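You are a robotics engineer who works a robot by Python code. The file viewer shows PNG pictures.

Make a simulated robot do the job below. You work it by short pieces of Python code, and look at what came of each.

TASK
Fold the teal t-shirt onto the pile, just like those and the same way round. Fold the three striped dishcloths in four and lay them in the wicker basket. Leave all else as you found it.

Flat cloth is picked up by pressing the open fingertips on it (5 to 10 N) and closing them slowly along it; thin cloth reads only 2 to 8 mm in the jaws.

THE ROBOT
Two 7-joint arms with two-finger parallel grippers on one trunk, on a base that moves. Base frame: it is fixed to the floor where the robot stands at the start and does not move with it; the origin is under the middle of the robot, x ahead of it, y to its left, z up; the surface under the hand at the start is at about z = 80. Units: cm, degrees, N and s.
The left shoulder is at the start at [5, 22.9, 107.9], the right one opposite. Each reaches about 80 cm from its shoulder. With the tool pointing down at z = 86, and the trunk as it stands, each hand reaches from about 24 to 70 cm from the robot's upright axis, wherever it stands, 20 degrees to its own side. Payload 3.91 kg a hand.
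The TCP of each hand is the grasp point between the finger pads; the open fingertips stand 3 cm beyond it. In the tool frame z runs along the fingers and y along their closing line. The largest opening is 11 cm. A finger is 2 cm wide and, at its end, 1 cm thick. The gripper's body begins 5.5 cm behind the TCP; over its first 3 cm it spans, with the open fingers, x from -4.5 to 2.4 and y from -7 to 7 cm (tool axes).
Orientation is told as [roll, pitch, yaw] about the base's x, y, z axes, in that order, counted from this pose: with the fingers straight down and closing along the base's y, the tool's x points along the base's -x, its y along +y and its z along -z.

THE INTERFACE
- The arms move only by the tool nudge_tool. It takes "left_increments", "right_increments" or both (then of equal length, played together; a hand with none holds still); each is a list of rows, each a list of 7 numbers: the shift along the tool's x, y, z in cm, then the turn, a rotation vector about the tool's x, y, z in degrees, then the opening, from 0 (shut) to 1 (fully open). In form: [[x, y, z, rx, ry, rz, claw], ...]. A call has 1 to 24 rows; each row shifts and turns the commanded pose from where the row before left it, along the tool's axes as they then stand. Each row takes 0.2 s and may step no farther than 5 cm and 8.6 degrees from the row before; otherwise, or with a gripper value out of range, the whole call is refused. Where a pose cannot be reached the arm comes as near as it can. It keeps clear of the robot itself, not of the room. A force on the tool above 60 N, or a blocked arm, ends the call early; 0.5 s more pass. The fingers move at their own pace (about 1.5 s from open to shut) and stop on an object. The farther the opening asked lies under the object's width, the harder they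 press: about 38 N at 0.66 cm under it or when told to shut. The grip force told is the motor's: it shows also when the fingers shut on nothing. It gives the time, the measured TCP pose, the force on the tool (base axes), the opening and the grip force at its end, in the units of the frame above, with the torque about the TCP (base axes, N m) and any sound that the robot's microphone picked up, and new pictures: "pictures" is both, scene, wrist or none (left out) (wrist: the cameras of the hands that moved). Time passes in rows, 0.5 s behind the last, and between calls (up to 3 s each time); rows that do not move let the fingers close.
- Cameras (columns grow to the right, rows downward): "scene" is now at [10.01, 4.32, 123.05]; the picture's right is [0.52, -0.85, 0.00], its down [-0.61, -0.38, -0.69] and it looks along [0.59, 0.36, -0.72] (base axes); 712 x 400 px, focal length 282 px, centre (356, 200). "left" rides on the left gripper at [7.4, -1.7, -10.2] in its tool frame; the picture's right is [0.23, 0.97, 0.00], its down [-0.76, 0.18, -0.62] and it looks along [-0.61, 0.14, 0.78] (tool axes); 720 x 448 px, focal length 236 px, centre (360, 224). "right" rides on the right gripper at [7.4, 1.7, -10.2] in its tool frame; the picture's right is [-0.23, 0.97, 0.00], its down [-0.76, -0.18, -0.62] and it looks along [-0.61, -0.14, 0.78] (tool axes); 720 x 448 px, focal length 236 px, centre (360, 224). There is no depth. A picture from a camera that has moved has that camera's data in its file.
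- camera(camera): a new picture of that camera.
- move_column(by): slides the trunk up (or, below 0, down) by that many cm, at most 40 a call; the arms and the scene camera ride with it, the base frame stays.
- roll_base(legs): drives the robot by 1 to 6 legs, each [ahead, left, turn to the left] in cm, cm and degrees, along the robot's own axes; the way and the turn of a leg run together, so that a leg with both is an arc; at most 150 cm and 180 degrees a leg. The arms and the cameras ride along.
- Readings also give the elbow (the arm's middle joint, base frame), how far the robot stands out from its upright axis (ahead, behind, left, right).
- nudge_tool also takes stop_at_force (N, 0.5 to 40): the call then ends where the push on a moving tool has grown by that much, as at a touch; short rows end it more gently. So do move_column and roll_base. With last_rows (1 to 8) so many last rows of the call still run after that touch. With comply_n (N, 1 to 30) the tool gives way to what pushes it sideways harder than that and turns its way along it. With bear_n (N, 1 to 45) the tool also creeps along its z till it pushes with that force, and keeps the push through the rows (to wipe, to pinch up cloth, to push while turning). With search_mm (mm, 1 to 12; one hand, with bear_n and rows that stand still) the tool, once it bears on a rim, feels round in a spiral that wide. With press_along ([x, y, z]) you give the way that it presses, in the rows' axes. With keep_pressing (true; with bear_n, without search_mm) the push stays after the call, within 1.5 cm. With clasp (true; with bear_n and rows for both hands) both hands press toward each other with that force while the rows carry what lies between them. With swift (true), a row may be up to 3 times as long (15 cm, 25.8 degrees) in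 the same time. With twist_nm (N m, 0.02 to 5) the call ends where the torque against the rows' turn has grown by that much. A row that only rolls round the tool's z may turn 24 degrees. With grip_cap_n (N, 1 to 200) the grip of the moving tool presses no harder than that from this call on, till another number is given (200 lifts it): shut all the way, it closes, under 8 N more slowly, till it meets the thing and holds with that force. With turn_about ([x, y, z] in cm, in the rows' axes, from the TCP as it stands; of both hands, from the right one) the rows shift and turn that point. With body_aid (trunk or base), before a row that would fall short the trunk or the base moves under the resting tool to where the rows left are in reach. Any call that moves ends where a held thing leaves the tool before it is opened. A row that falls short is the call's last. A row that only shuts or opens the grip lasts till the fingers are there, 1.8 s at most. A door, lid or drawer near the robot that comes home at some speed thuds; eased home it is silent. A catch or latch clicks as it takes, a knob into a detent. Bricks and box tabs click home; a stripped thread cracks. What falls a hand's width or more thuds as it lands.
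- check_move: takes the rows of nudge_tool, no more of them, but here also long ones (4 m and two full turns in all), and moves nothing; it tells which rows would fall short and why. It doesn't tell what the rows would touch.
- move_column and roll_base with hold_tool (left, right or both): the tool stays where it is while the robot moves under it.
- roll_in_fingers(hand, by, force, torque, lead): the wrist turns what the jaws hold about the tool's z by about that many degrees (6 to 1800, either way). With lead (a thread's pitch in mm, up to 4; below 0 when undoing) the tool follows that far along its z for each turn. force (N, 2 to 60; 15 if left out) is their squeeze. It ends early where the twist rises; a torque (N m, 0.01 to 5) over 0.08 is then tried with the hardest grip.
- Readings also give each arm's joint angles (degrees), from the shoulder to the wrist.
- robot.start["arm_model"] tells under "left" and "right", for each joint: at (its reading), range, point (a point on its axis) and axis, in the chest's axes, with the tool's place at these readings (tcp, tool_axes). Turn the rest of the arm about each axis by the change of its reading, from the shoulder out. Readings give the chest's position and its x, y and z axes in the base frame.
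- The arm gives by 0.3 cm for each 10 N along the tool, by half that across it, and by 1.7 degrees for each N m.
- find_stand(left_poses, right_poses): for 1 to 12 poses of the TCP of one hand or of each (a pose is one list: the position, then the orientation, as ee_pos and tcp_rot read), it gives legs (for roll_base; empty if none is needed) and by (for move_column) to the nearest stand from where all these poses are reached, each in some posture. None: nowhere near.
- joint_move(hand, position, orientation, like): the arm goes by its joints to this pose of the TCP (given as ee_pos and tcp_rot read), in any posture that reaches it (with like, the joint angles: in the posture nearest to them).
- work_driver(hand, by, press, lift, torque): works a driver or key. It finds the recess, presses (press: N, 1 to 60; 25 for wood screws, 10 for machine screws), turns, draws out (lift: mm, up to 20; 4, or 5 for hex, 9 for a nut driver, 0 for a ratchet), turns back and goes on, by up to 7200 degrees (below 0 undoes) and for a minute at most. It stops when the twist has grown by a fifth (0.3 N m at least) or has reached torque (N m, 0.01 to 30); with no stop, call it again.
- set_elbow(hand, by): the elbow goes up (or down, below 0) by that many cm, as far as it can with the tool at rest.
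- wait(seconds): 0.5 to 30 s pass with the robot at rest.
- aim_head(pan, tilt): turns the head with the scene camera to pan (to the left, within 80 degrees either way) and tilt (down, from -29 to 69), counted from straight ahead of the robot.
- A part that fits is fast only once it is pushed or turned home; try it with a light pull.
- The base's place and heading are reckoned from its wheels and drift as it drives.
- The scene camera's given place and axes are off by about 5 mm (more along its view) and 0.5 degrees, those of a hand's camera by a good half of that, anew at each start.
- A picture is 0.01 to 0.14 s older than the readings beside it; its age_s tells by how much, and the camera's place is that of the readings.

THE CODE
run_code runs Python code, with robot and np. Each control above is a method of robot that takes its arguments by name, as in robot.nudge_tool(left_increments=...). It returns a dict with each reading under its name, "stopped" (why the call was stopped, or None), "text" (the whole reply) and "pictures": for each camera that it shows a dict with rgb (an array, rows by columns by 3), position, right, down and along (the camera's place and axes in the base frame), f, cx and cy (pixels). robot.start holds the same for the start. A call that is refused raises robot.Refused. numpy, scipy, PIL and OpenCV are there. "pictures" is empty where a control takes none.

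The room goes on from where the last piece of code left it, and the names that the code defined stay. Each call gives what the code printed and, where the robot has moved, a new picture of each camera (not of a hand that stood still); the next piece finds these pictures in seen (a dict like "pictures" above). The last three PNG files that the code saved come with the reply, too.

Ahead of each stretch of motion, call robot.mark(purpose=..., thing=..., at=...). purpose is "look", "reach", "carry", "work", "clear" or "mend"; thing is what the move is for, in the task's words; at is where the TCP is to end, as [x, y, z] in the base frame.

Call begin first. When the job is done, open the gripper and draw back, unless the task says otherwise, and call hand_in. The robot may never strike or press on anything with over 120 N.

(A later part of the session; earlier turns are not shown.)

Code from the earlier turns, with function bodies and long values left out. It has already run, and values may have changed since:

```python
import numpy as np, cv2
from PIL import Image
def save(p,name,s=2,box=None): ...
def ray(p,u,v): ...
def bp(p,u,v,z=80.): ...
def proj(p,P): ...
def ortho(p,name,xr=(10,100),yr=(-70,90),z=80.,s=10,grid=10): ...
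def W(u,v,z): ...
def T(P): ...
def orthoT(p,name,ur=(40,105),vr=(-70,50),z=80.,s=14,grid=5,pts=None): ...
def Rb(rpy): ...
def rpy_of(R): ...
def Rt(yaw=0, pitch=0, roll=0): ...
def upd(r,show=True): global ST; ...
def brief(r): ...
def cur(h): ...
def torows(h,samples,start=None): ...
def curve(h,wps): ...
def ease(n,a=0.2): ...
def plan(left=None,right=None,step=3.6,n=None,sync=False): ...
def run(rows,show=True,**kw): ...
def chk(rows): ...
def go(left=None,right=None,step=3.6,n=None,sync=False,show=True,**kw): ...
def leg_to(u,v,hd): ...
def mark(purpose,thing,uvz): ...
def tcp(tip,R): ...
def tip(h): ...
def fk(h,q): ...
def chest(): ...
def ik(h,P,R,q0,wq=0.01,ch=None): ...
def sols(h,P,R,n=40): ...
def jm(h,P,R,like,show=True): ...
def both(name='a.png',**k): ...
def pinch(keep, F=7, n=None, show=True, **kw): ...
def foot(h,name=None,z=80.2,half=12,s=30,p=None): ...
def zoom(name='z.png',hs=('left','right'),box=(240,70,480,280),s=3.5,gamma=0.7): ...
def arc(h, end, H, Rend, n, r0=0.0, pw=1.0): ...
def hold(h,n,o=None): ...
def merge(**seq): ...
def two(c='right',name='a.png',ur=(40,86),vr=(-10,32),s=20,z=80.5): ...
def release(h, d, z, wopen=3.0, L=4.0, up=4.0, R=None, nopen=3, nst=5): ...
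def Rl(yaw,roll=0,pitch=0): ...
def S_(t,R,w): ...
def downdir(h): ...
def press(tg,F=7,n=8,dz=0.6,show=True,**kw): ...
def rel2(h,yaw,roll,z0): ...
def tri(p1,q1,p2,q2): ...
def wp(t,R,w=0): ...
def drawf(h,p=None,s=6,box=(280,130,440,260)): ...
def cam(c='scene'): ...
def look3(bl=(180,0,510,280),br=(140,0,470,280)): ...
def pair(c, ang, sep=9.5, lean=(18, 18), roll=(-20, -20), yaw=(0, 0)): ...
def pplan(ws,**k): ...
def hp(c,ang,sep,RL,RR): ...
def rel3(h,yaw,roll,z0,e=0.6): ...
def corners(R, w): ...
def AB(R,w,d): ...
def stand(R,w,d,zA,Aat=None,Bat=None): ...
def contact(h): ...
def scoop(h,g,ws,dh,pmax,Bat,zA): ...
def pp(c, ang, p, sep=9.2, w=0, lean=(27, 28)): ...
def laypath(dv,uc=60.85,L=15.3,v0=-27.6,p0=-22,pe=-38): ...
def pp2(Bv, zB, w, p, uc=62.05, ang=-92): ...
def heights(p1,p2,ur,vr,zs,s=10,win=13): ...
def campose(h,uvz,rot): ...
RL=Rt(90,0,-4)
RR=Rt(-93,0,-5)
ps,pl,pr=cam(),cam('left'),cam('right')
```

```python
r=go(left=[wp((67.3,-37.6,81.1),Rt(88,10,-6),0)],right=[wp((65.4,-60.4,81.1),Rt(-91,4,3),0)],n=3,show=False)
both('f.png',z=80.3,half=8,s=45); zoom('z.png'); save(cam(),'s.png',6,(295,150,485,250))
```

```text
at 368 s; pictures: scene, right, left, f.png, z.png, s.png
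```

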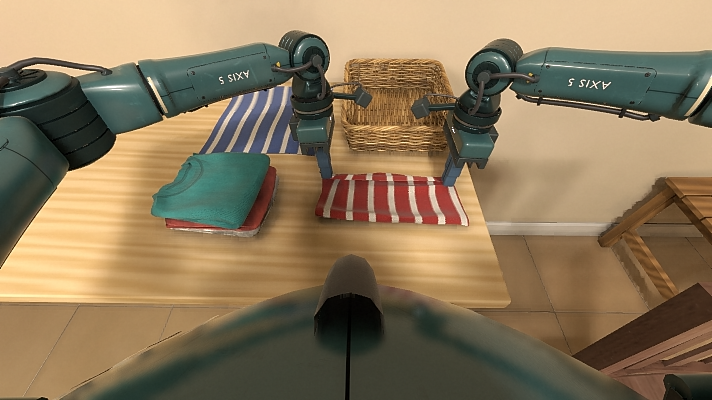

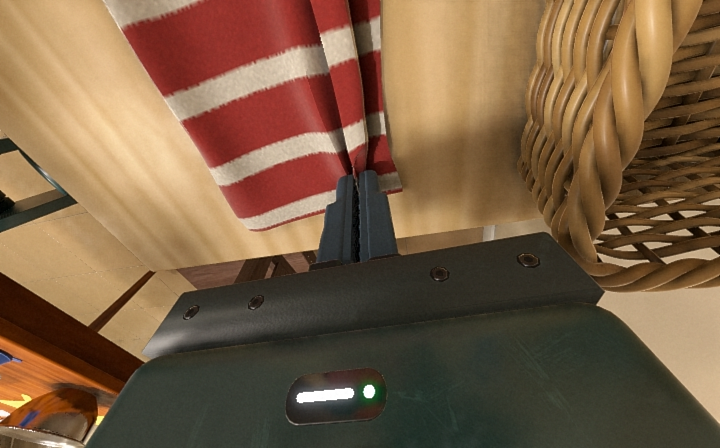

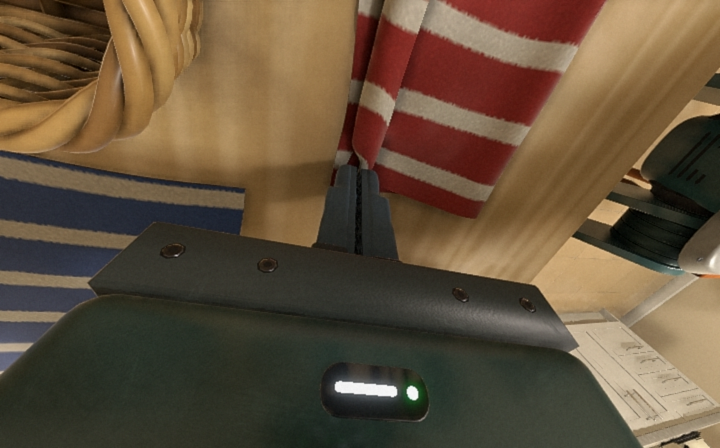

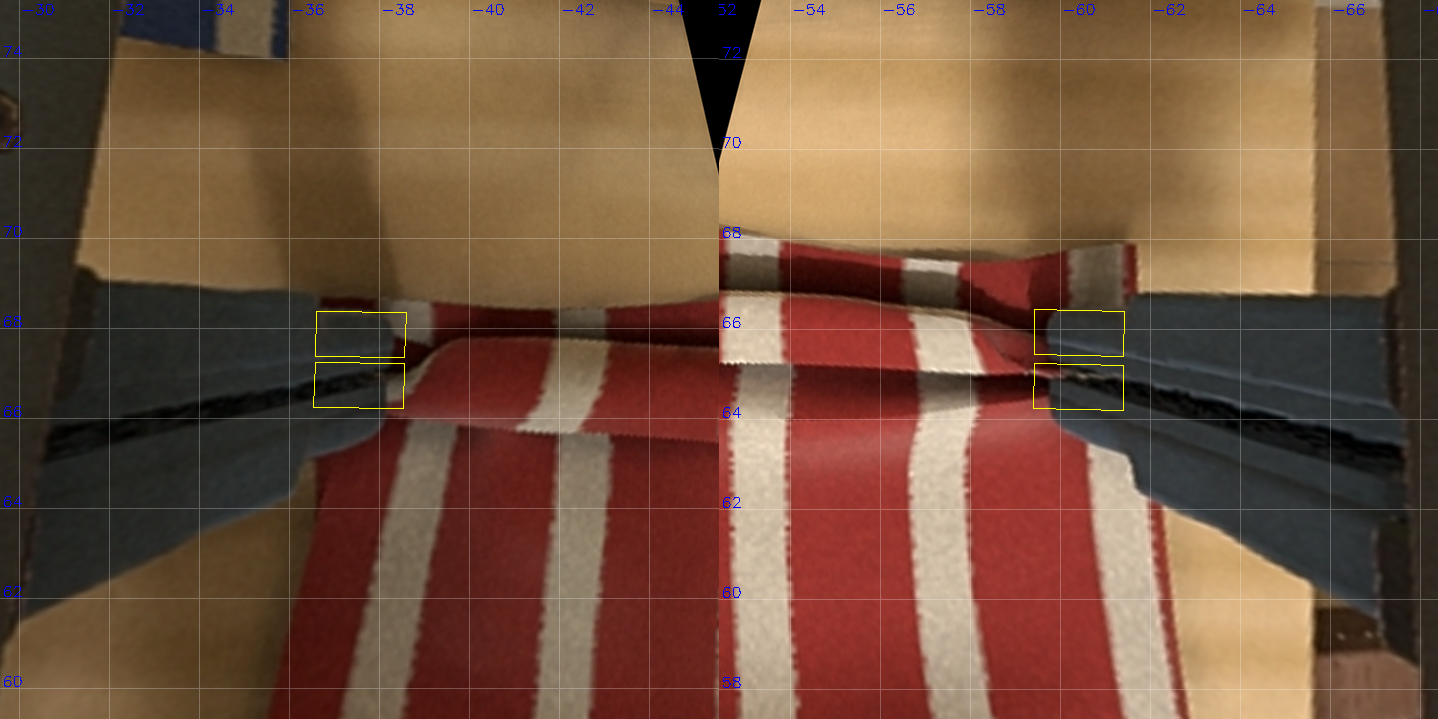

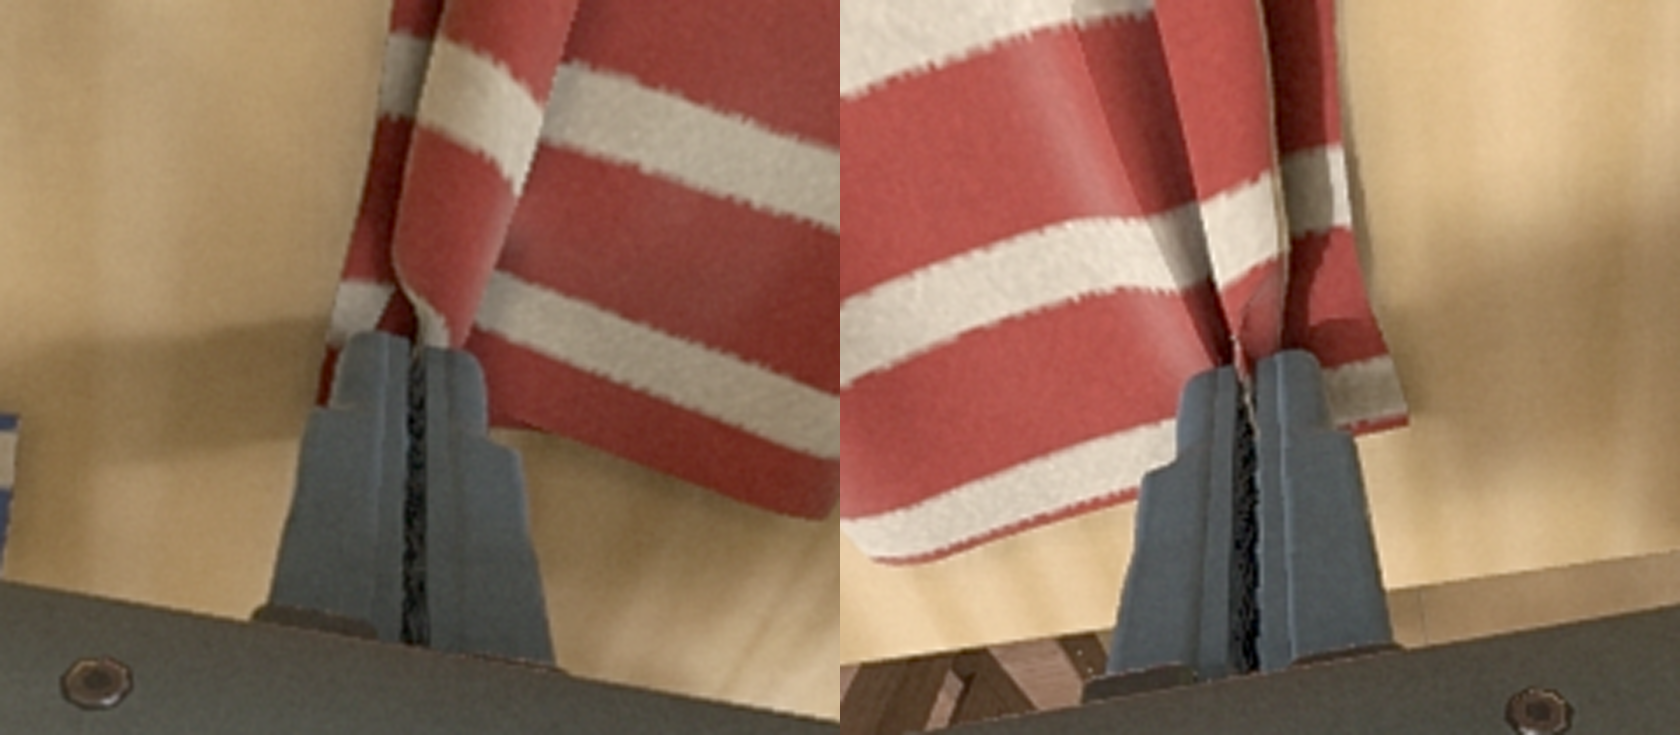

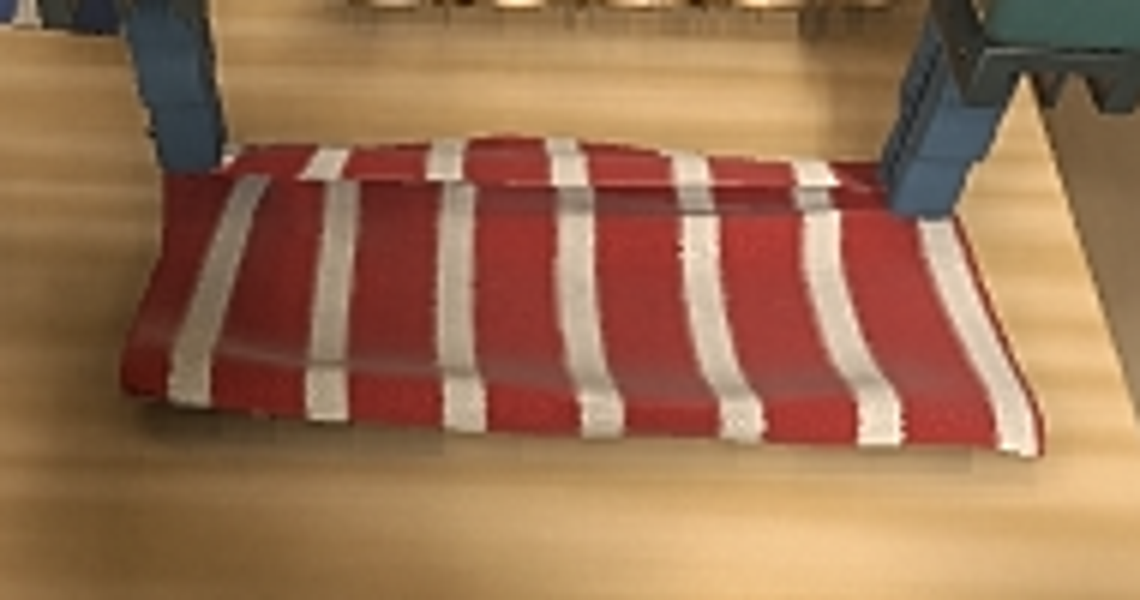

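```python
mark('clear','red striped dishcloth',(66,-60.4,90))
rows=merge(left=release('left',(1,0),81.0,wopen=2.2,L=1.2,up=4,nst=2,R=Rt(88,5,-8)),right=release('right',(1,0),81.0,wopen=2.2,L=1.2,up=4,nst=2,R=Rt(-91,-1,3)))
r=run(rows)
ps,pl,pr=cam(),cam('left'),cam('right')
Image.fromarray(np.hstack([orthoT(p,None,ur=(48,74),vr=(-65,-31),s=15,z=80.4,grid=2) for p in(ps,pl,pr)])).save('o.png'); save(ps,'s.png',6,(295,150,485,250))
```

```text
t 370.4 stopped None
  left uvz [ 71.   -37.12  87.89] rot [ 4.8  8.  89.1] F [ 0.   0.1 -0.7] w 2.18 gf 0.2 elb [ 53. -12. 106.] q [ 87.  19. -88.  72. -84.  87. -38.]
  right uvz [ 68.74 -60.56  87.98] rot [  0.7   2.7 -90.8] F [ 0.4 -0.1  0. ] w 2.18 gf 0.1 elb [ 48. -84. 110.] q [  96.   39. -100.   91.  -85.   81.  -38.]
  base uv [ 18.1 -42.6] hd 14.3 chest z 107.9
  > left joints allow a turn about the tool's z of: [130.0, -210.0]
  > right joints allow a turn about the tool's z of: [210.0, -130.0]
at 370 s; pictures: scene, right, left, o.png, s.png
```

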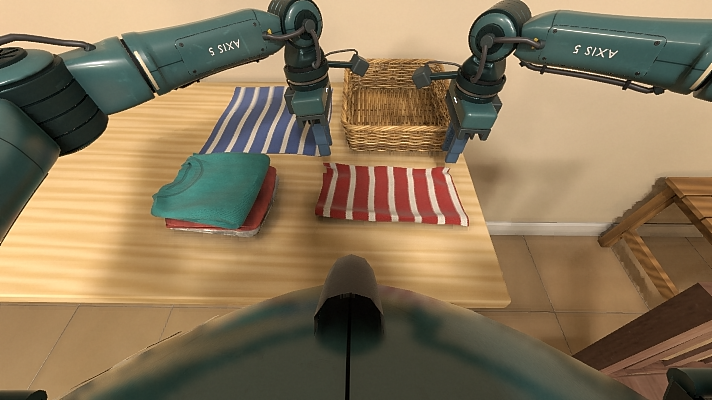

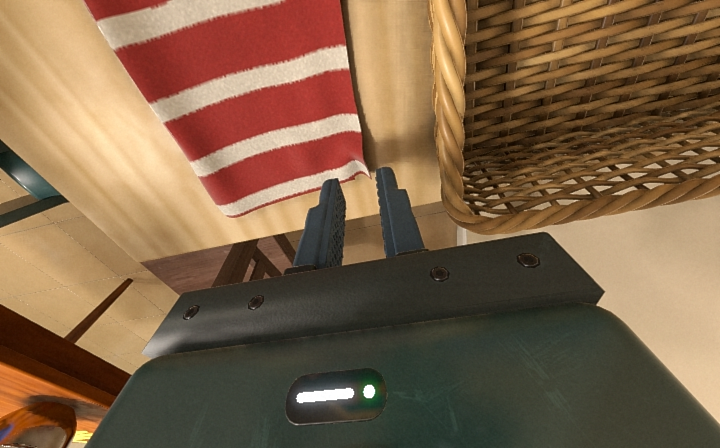

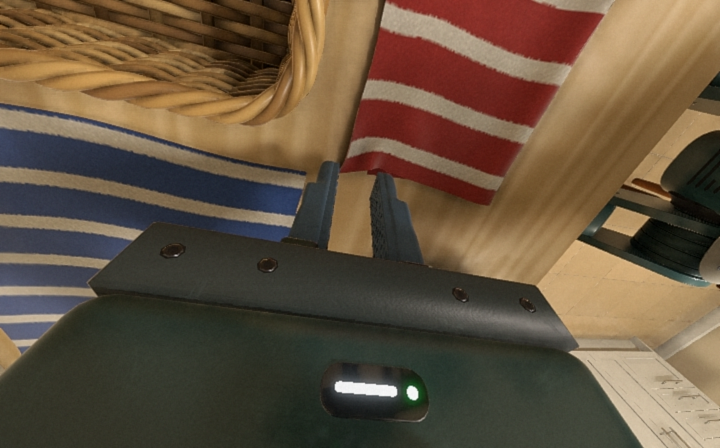

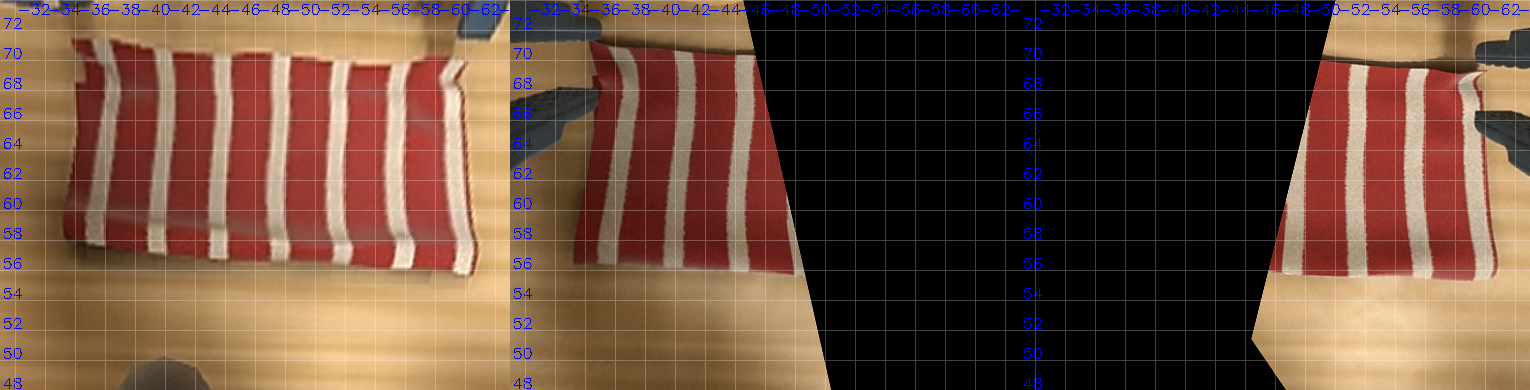

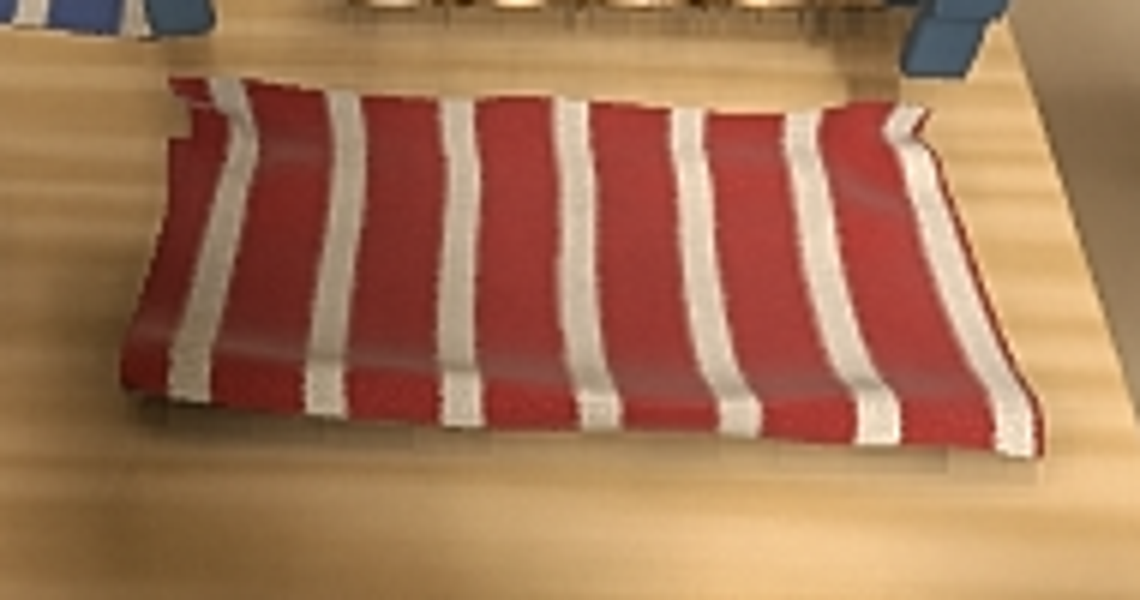

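```python
RR=Rl(-3,-3,0)
rows=plan(left=[wp((66,-28,93),Rt(88,2,-8),2.8),wp((58,-14,97),Rt(88,0,-8),2.8)],right=[wp((65,-53,88),Rt(-55,0,0),3),wp((63,-41,87),Rt(-12,0,0),3),wp((62.6,-36.5,83.5),RR,3)])
c=chk(rows)
if 'every row' in c['text']:
    mark('reach','red striped dishcloth',(62.6,-36.5,86.5)); r=run(rows); foot('right','f.png',z=80.4,half=9,s=40); save(cam(),'s.png',5,(230,60,480,250))
```

```text
rows 17 | every row is in reach
t 374.3 stopped None
  left uvz [ 58.12 -13.52  99.96] rot [-0.4  8.4 87.5] F [0.2 0.4 0.1] w 2.77 gf 0.0 elb [ 36.   8. 110.] q [ 97.  68. -78. 111. -74. 100. -46.]
  right uvz [ 62.61 -36.28  86.39] rot [-3.   0.  -2.8] F [0.4 0.2 0. ] w 2.96 gf 0.0 elb [ 54. -64. 109.] q [  93.    0.  -98.   78.  -86.   85. -100.]
  base uv [ 18.1 -42.6] hd 14.3 chest z 107.93
  > left joints allow a turn about the tool's z of: [120.0, -220.0]
  > right joints allow a turn about the tool's z of: [270.0, -70.0]
at 374 s; pictures: scene, right, left, f.png, s.png
```

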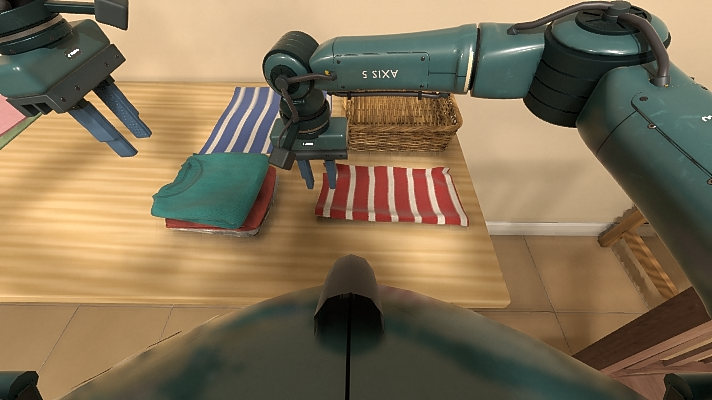

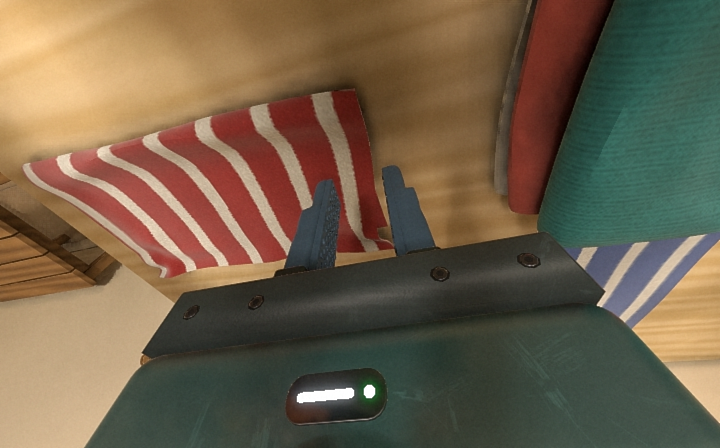

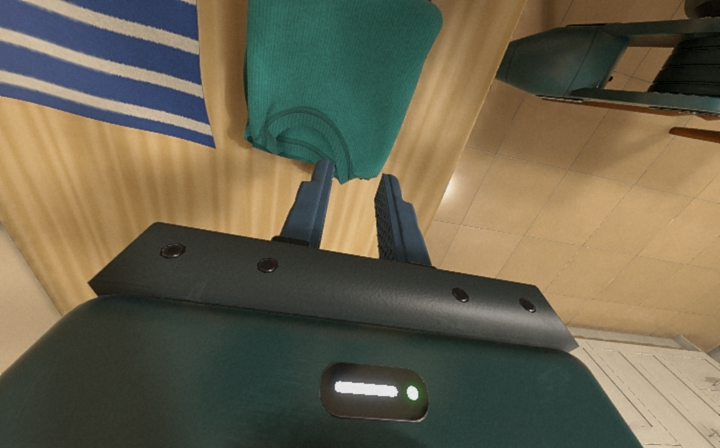

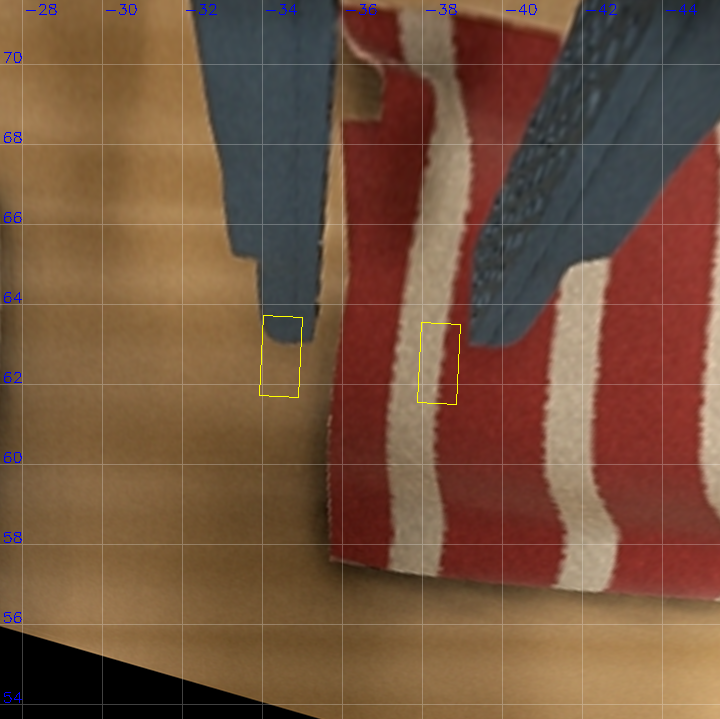

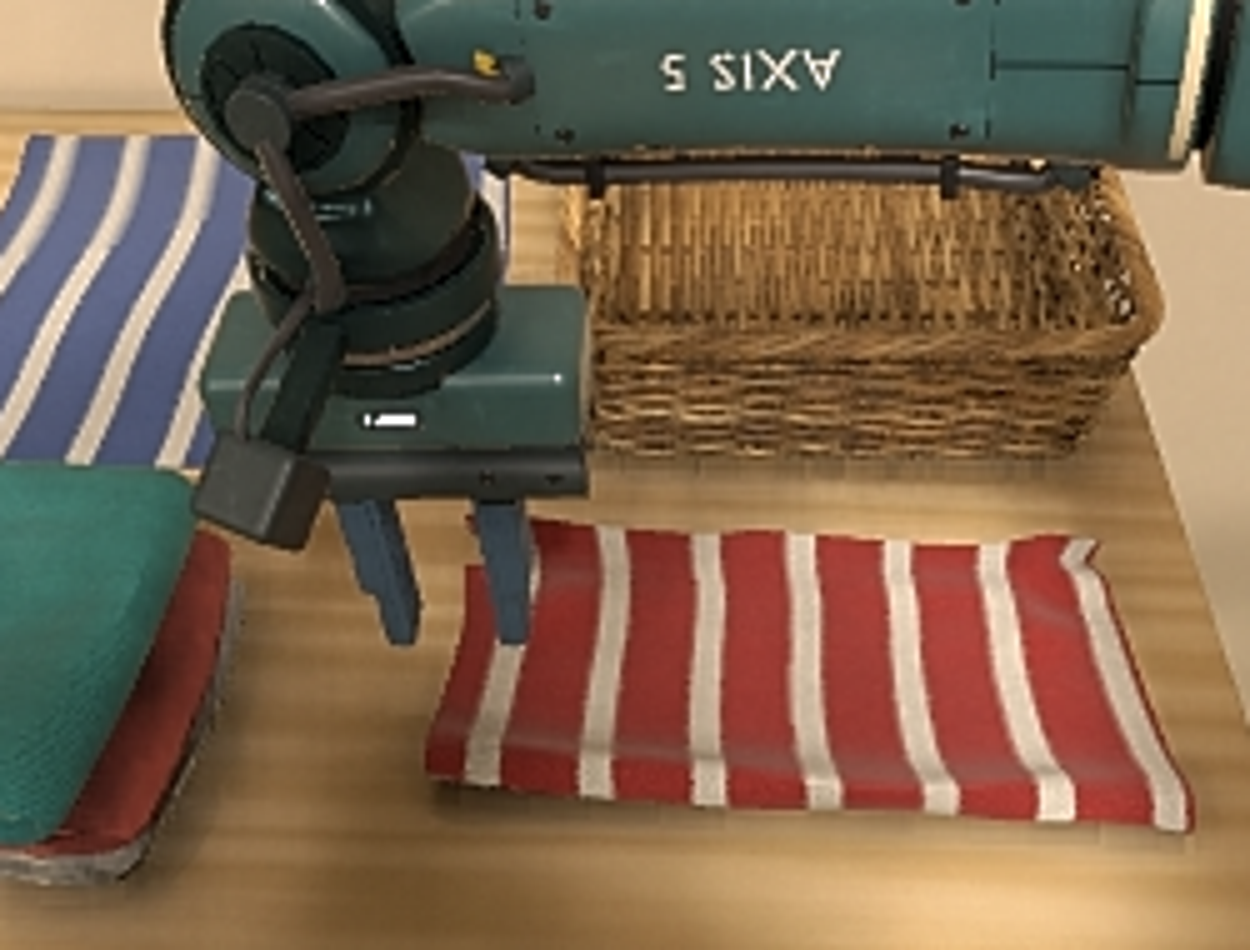

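```python
RR=Rl(-5,-4,0)
r=go(right=[wp((63.1,-37.05,80.9),RR,3.2)],n=3,show=False)
r=press({'right':None},F=6,n=5,dz=0.55,show=False); print(tip('right'),contact('right'))
r=pinch({'right':(-0.09,-1)},F=6); print(tip('right'))
zoom('z.png',hs=('right',),box=(220,40,500,260),s=4)
```

```text
[ 63.1201653  -37.08758682  80.27528052] [-0.6  1.7 -0.8]
t 383.3 stopped None
  left uvz [ 58.12 -13.49  99.96] rot [-0.3  8.4 87.5] F [ 0.6  0.6 -0.2] w 2.77 gf 0.1 elb [ 36.   8. 110.] q [ 97.  68. -78. 111. -74. 100. -46.]
  right uvz [ 63.   -38.27  83.29] rot [-3.7 -0.3 -5.1] F [1.  1.7 5.9] w 0.33 gf 8.8 elb [ 54. -65. 108.] q [  90.    3. -101.   80.  -88.   83.  -98.]
  base uv [ 18.1 -42.6] hd 14.3 chest z 107.93
  > right joints allow a turn about the tool's z of: [270.0, -70.0]
[ 63.00184931 -38.4628796   80.29629418]
at 383 s; pictures: scene, right, z.png
```

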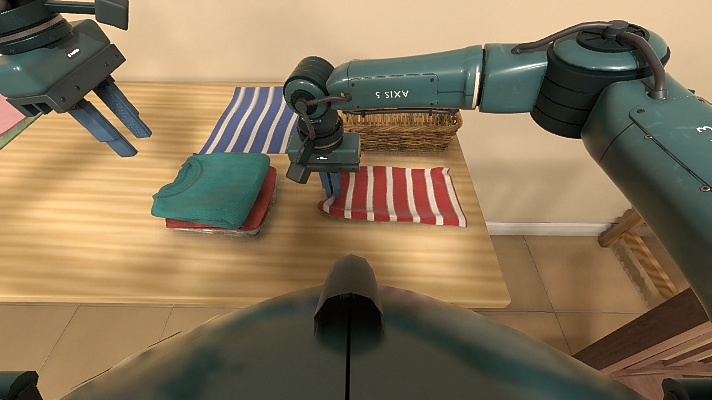

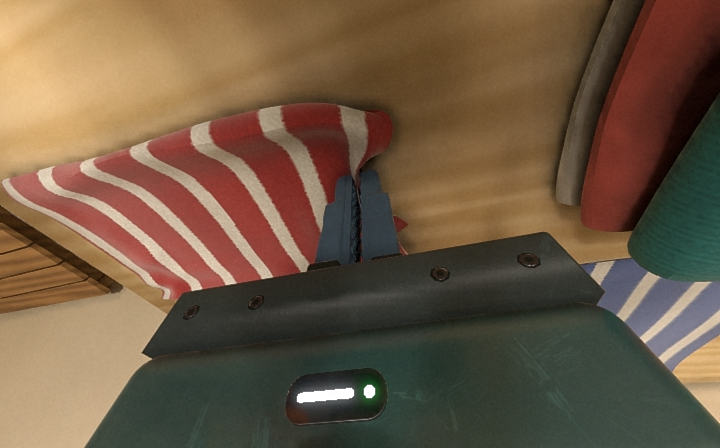

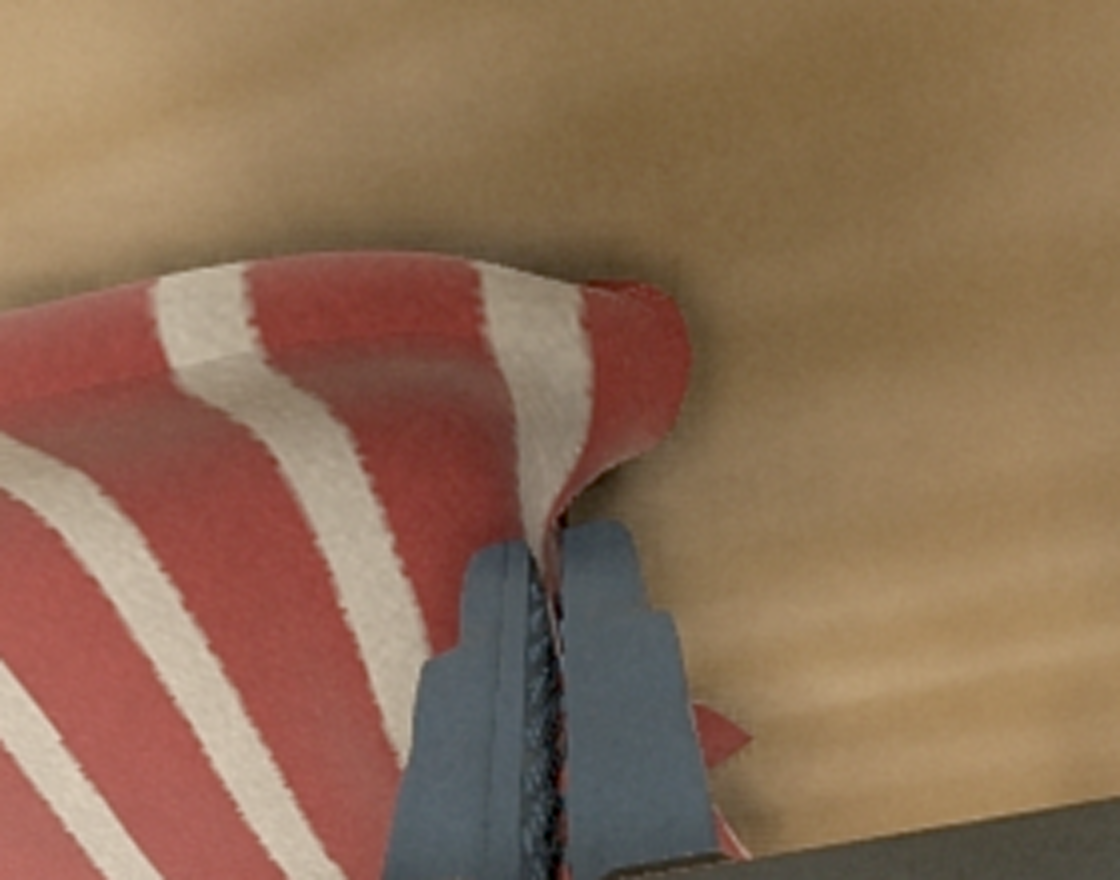

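```python
rows={'right':arc('right',(62.1,-59.0,81.7),9.8,Rt(-3,0,14),14)}; c=chk(rows)
mark('work','red striped dishcloth',(62.1,-59.7,84.6)); r=run({'right':rows['right'][:7]}); print(tip('right'))
zoom('z.png',hs=('right',),box=(120,20,520,300),s=3); save(cam(),'s.png',6,(295,110,485,250))
```

```text
rows 14 | every row is in reach
t 385.2 stopped None
  left uvz [ 58.14 -13.49  99.94] rot [-0.3  8.4 87.5] F [ 0.4  0.2 -0.1] w 2.77 gf 0.0 elb [ 36.   8. 110.] q [ 97.  68. -78. 111. -74. 100. -46.]
  right uvz [ 62.54 -48.96  93.62] rot [ 4.9  0.2 -4. ] F [ 0.   0.  -0.3] w 0.33 gf 8.2 elb [ 51. -78. 112.] q [  98.   28.  -91.  100.  -81.   86. -104.]
  base uv [ 18.1 -42.6] hd 14.3 chest z 107.93
  > right joints allow a turn about the tool's z of: [280.0, -60.0]
[ 62.55200415 -48.69871338  90.63098232]
at 386 s; pictures: scene, right, z.png, s.png
```

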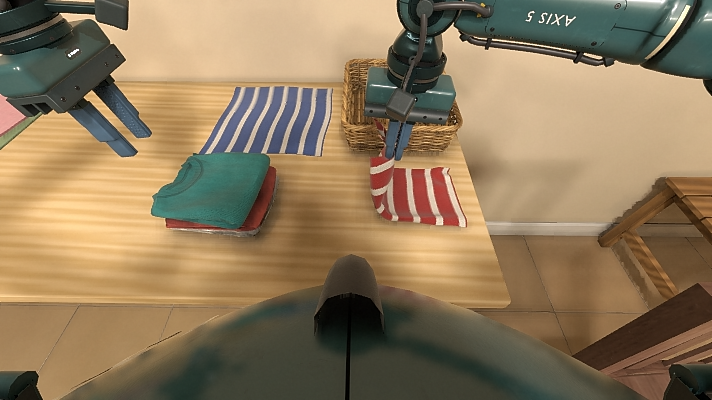

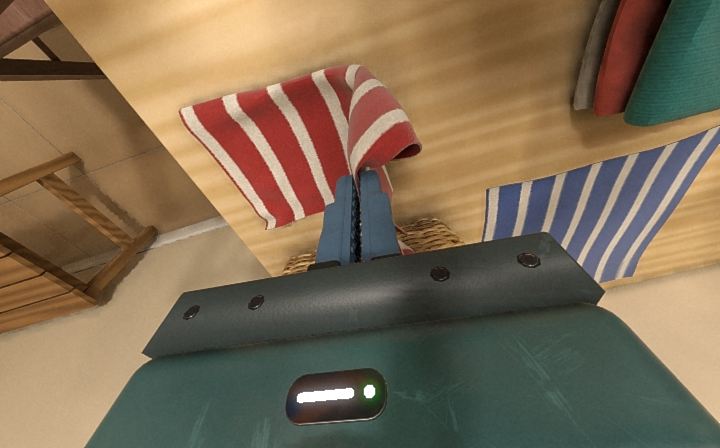

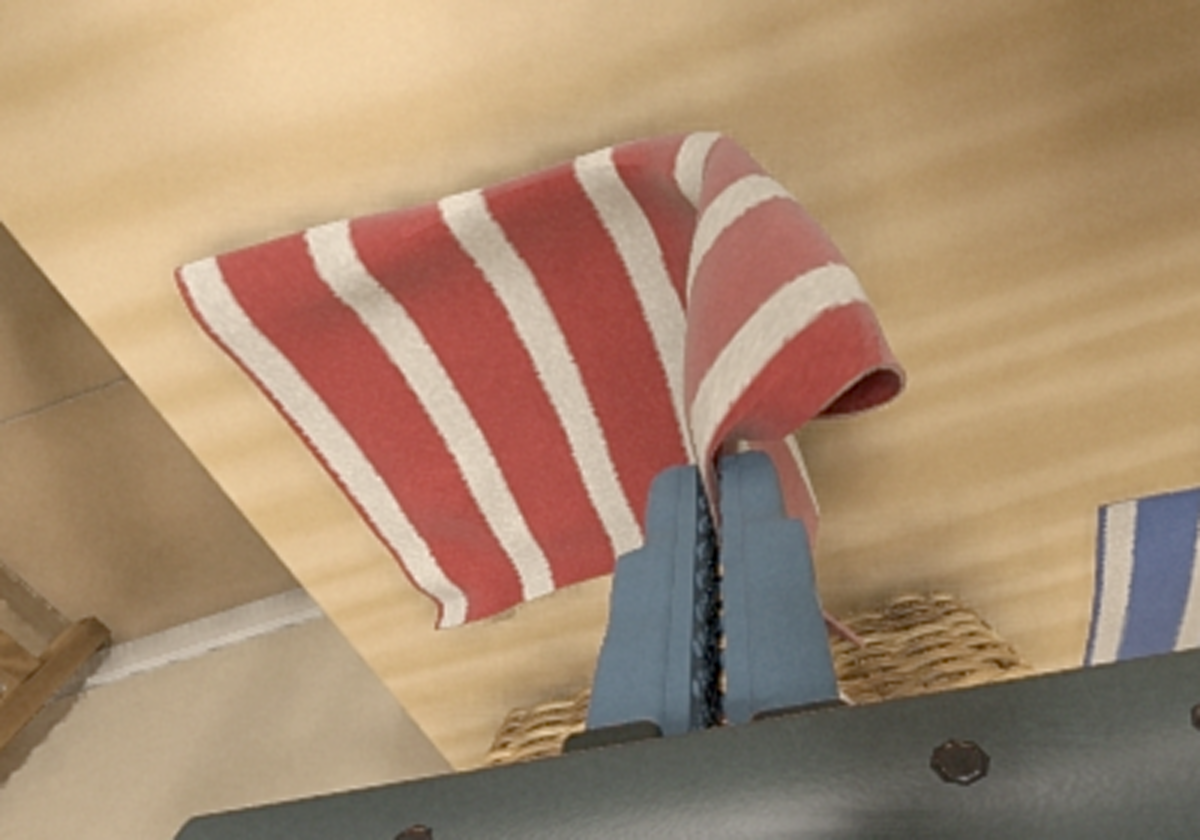

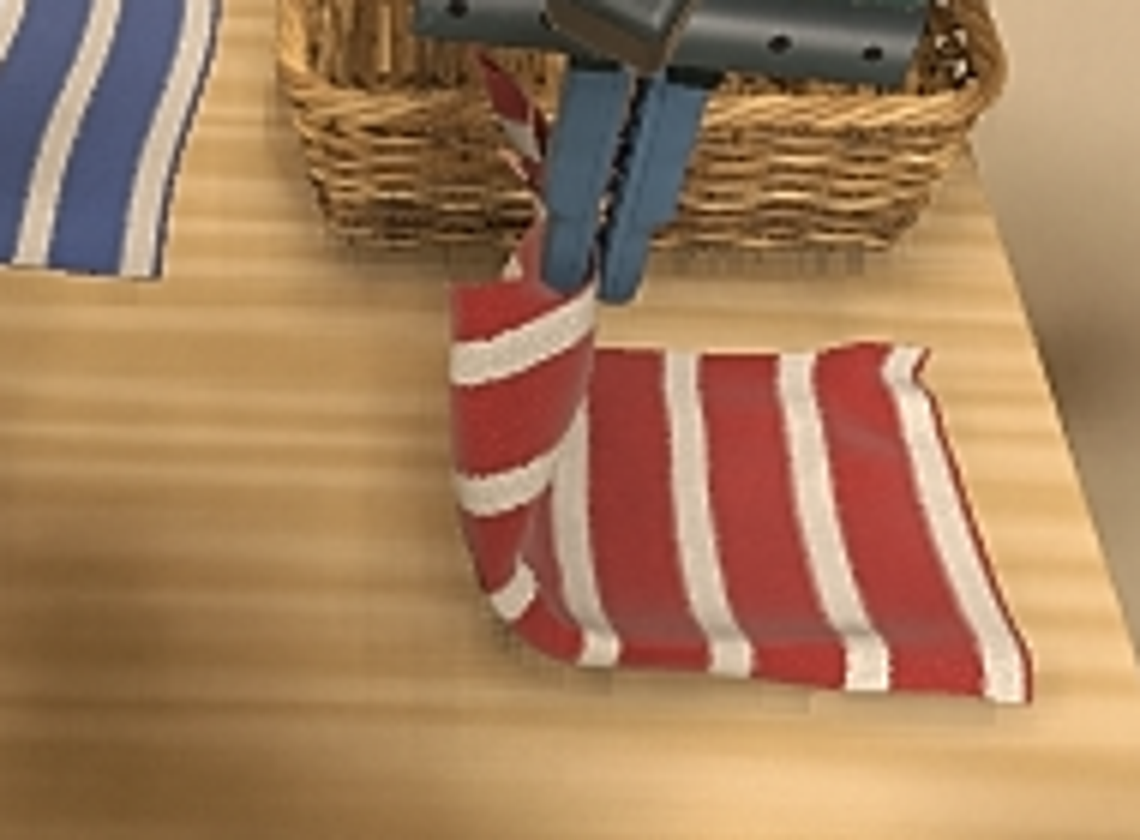

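```python
r=run({'right':rows['right'][7:]}); print(tip('right'))
zoom('z.png',hs=('right',),box=(160,20,560,300),s=3); save(cam(),'s.png',7,(345,130,495,250)); foot('right','f.png',z=80.8,half=10,s=36)
```

```text
t 388.2 stopped None
  left uvz [ 58.15 -13.5   99.95] rot [-0.3  8.4 87.5] F [0.4 0.2 0.2] w 2.77 gf 0.0 elb [ 36.   8. 110.] q [ 97.  68. -78. 111. -74. 100. -46.]
  right uvz [ 62.04 -59.75  84.49] rot [13.8  1.2 -3. ] F [0. 0. 0.] w 0.33 gf 8.1 elb [ 44. -88. 106.] q [  86.   50.  -94.  107.  -86.   73. -121.]
  base uv [ 18.1 -42.6] hd 14.3 chest z 107.91
  > right joints allow a turn about the tool's z of: [290.0, -50.0]
[ 62.01371365 -59.03526399  81.57723612]
at 388 s; pictures: scene, right, z.png, s.png, f.png
```

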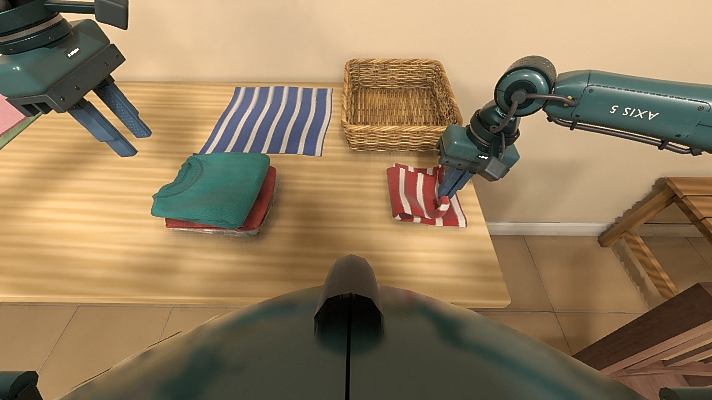

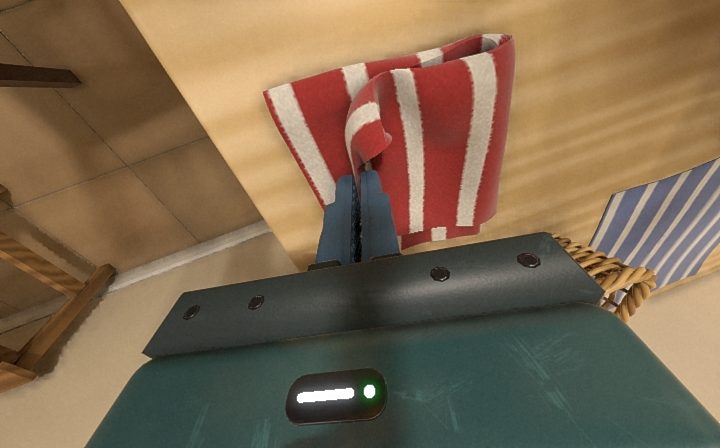

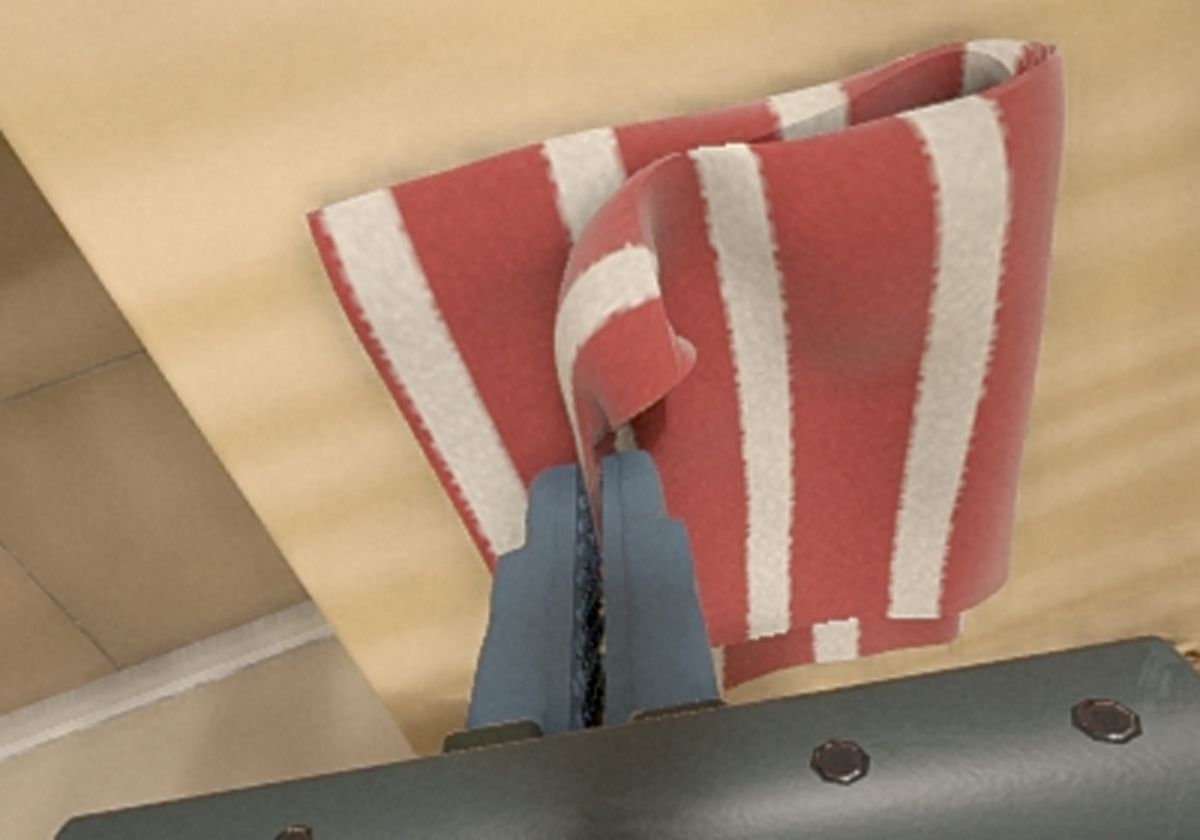

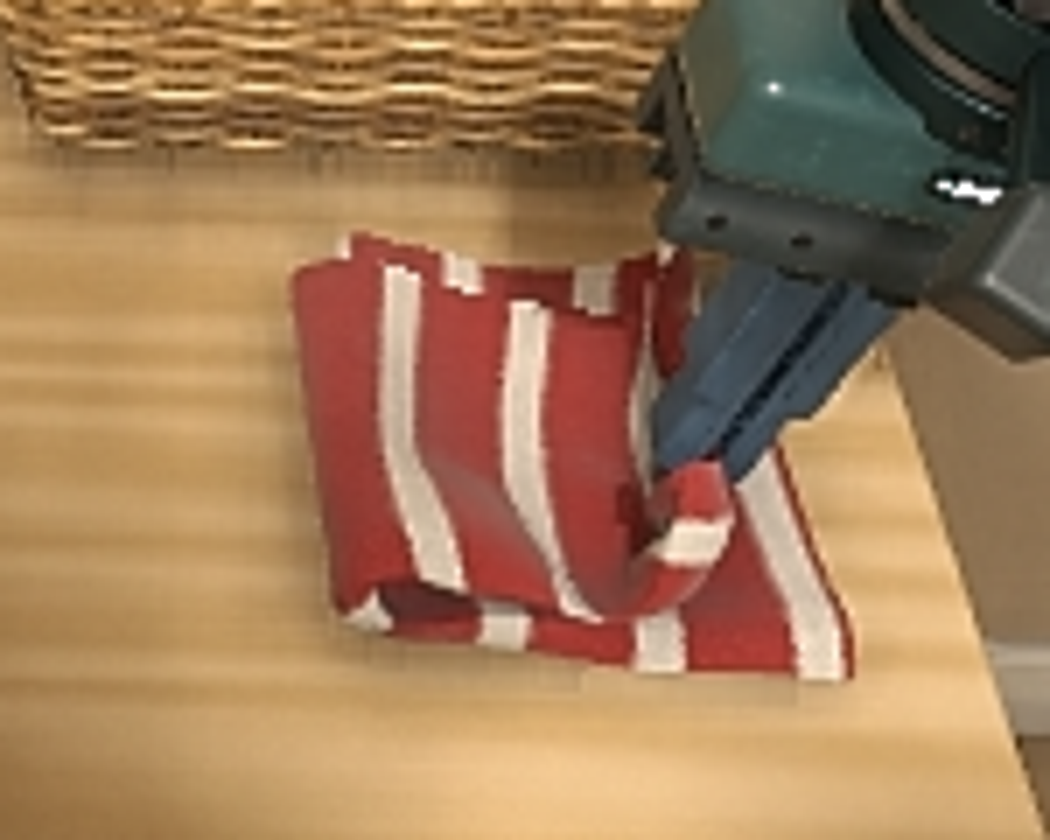

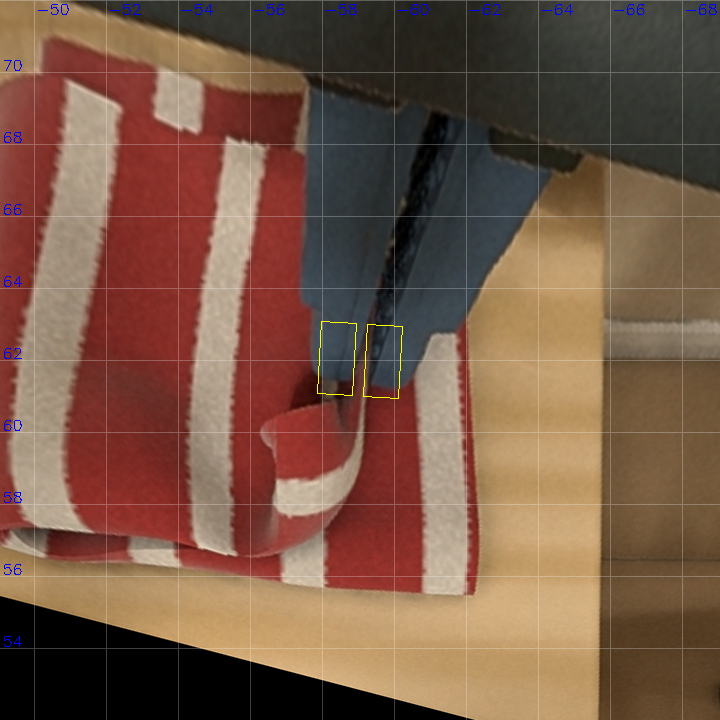

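```python
mark('clear','red striped dishcloth',(61,-65,89))
r=run({'right':release('right',(-0.2,-1),81.45,wopen=2.6,L=3.0,up=4,nst=4,R=Rt(-3,0,8))}); print(tip('right'))
zoom('z.png',hs=('right',),box=(240,20,640,300),s=3); save(cam(),'s.png',7,(345,130,495,250)); foot('right','f.png',z=80.8,half=17,s=24)
```

```text
t 390.7 stopped None
  left uvz [ 58.15 -13.5   99.94] rot [-0.3  8.4 87.5] F [ 0.3  0.3 -0.1] w 2.77 gf 0.1 elb [ 36.   8. 110.] q [ 97.  68. -78. 111. -74. 100. -46.]
  right uvz [ 60.99 -64.67  88.44] rot [ 7.9  0.3 -3. ] F [ 0.1 -0.  -0.1] w 2.63 gf 0.1 elb [ 42. -90. 109.] q [  93.   57.  -94.  111.  -85.   81. -123.]
  base uv [ 18.1 -42.6] hd 14.3 chest z 107.93
  > right joints allow a turn about the tool's z of: [290.0, -50.0]
[ 60.99131763 -64.26220826  85.46851234]
at 391 s; pictures: scene, right, z.png, s.png, f.png
```

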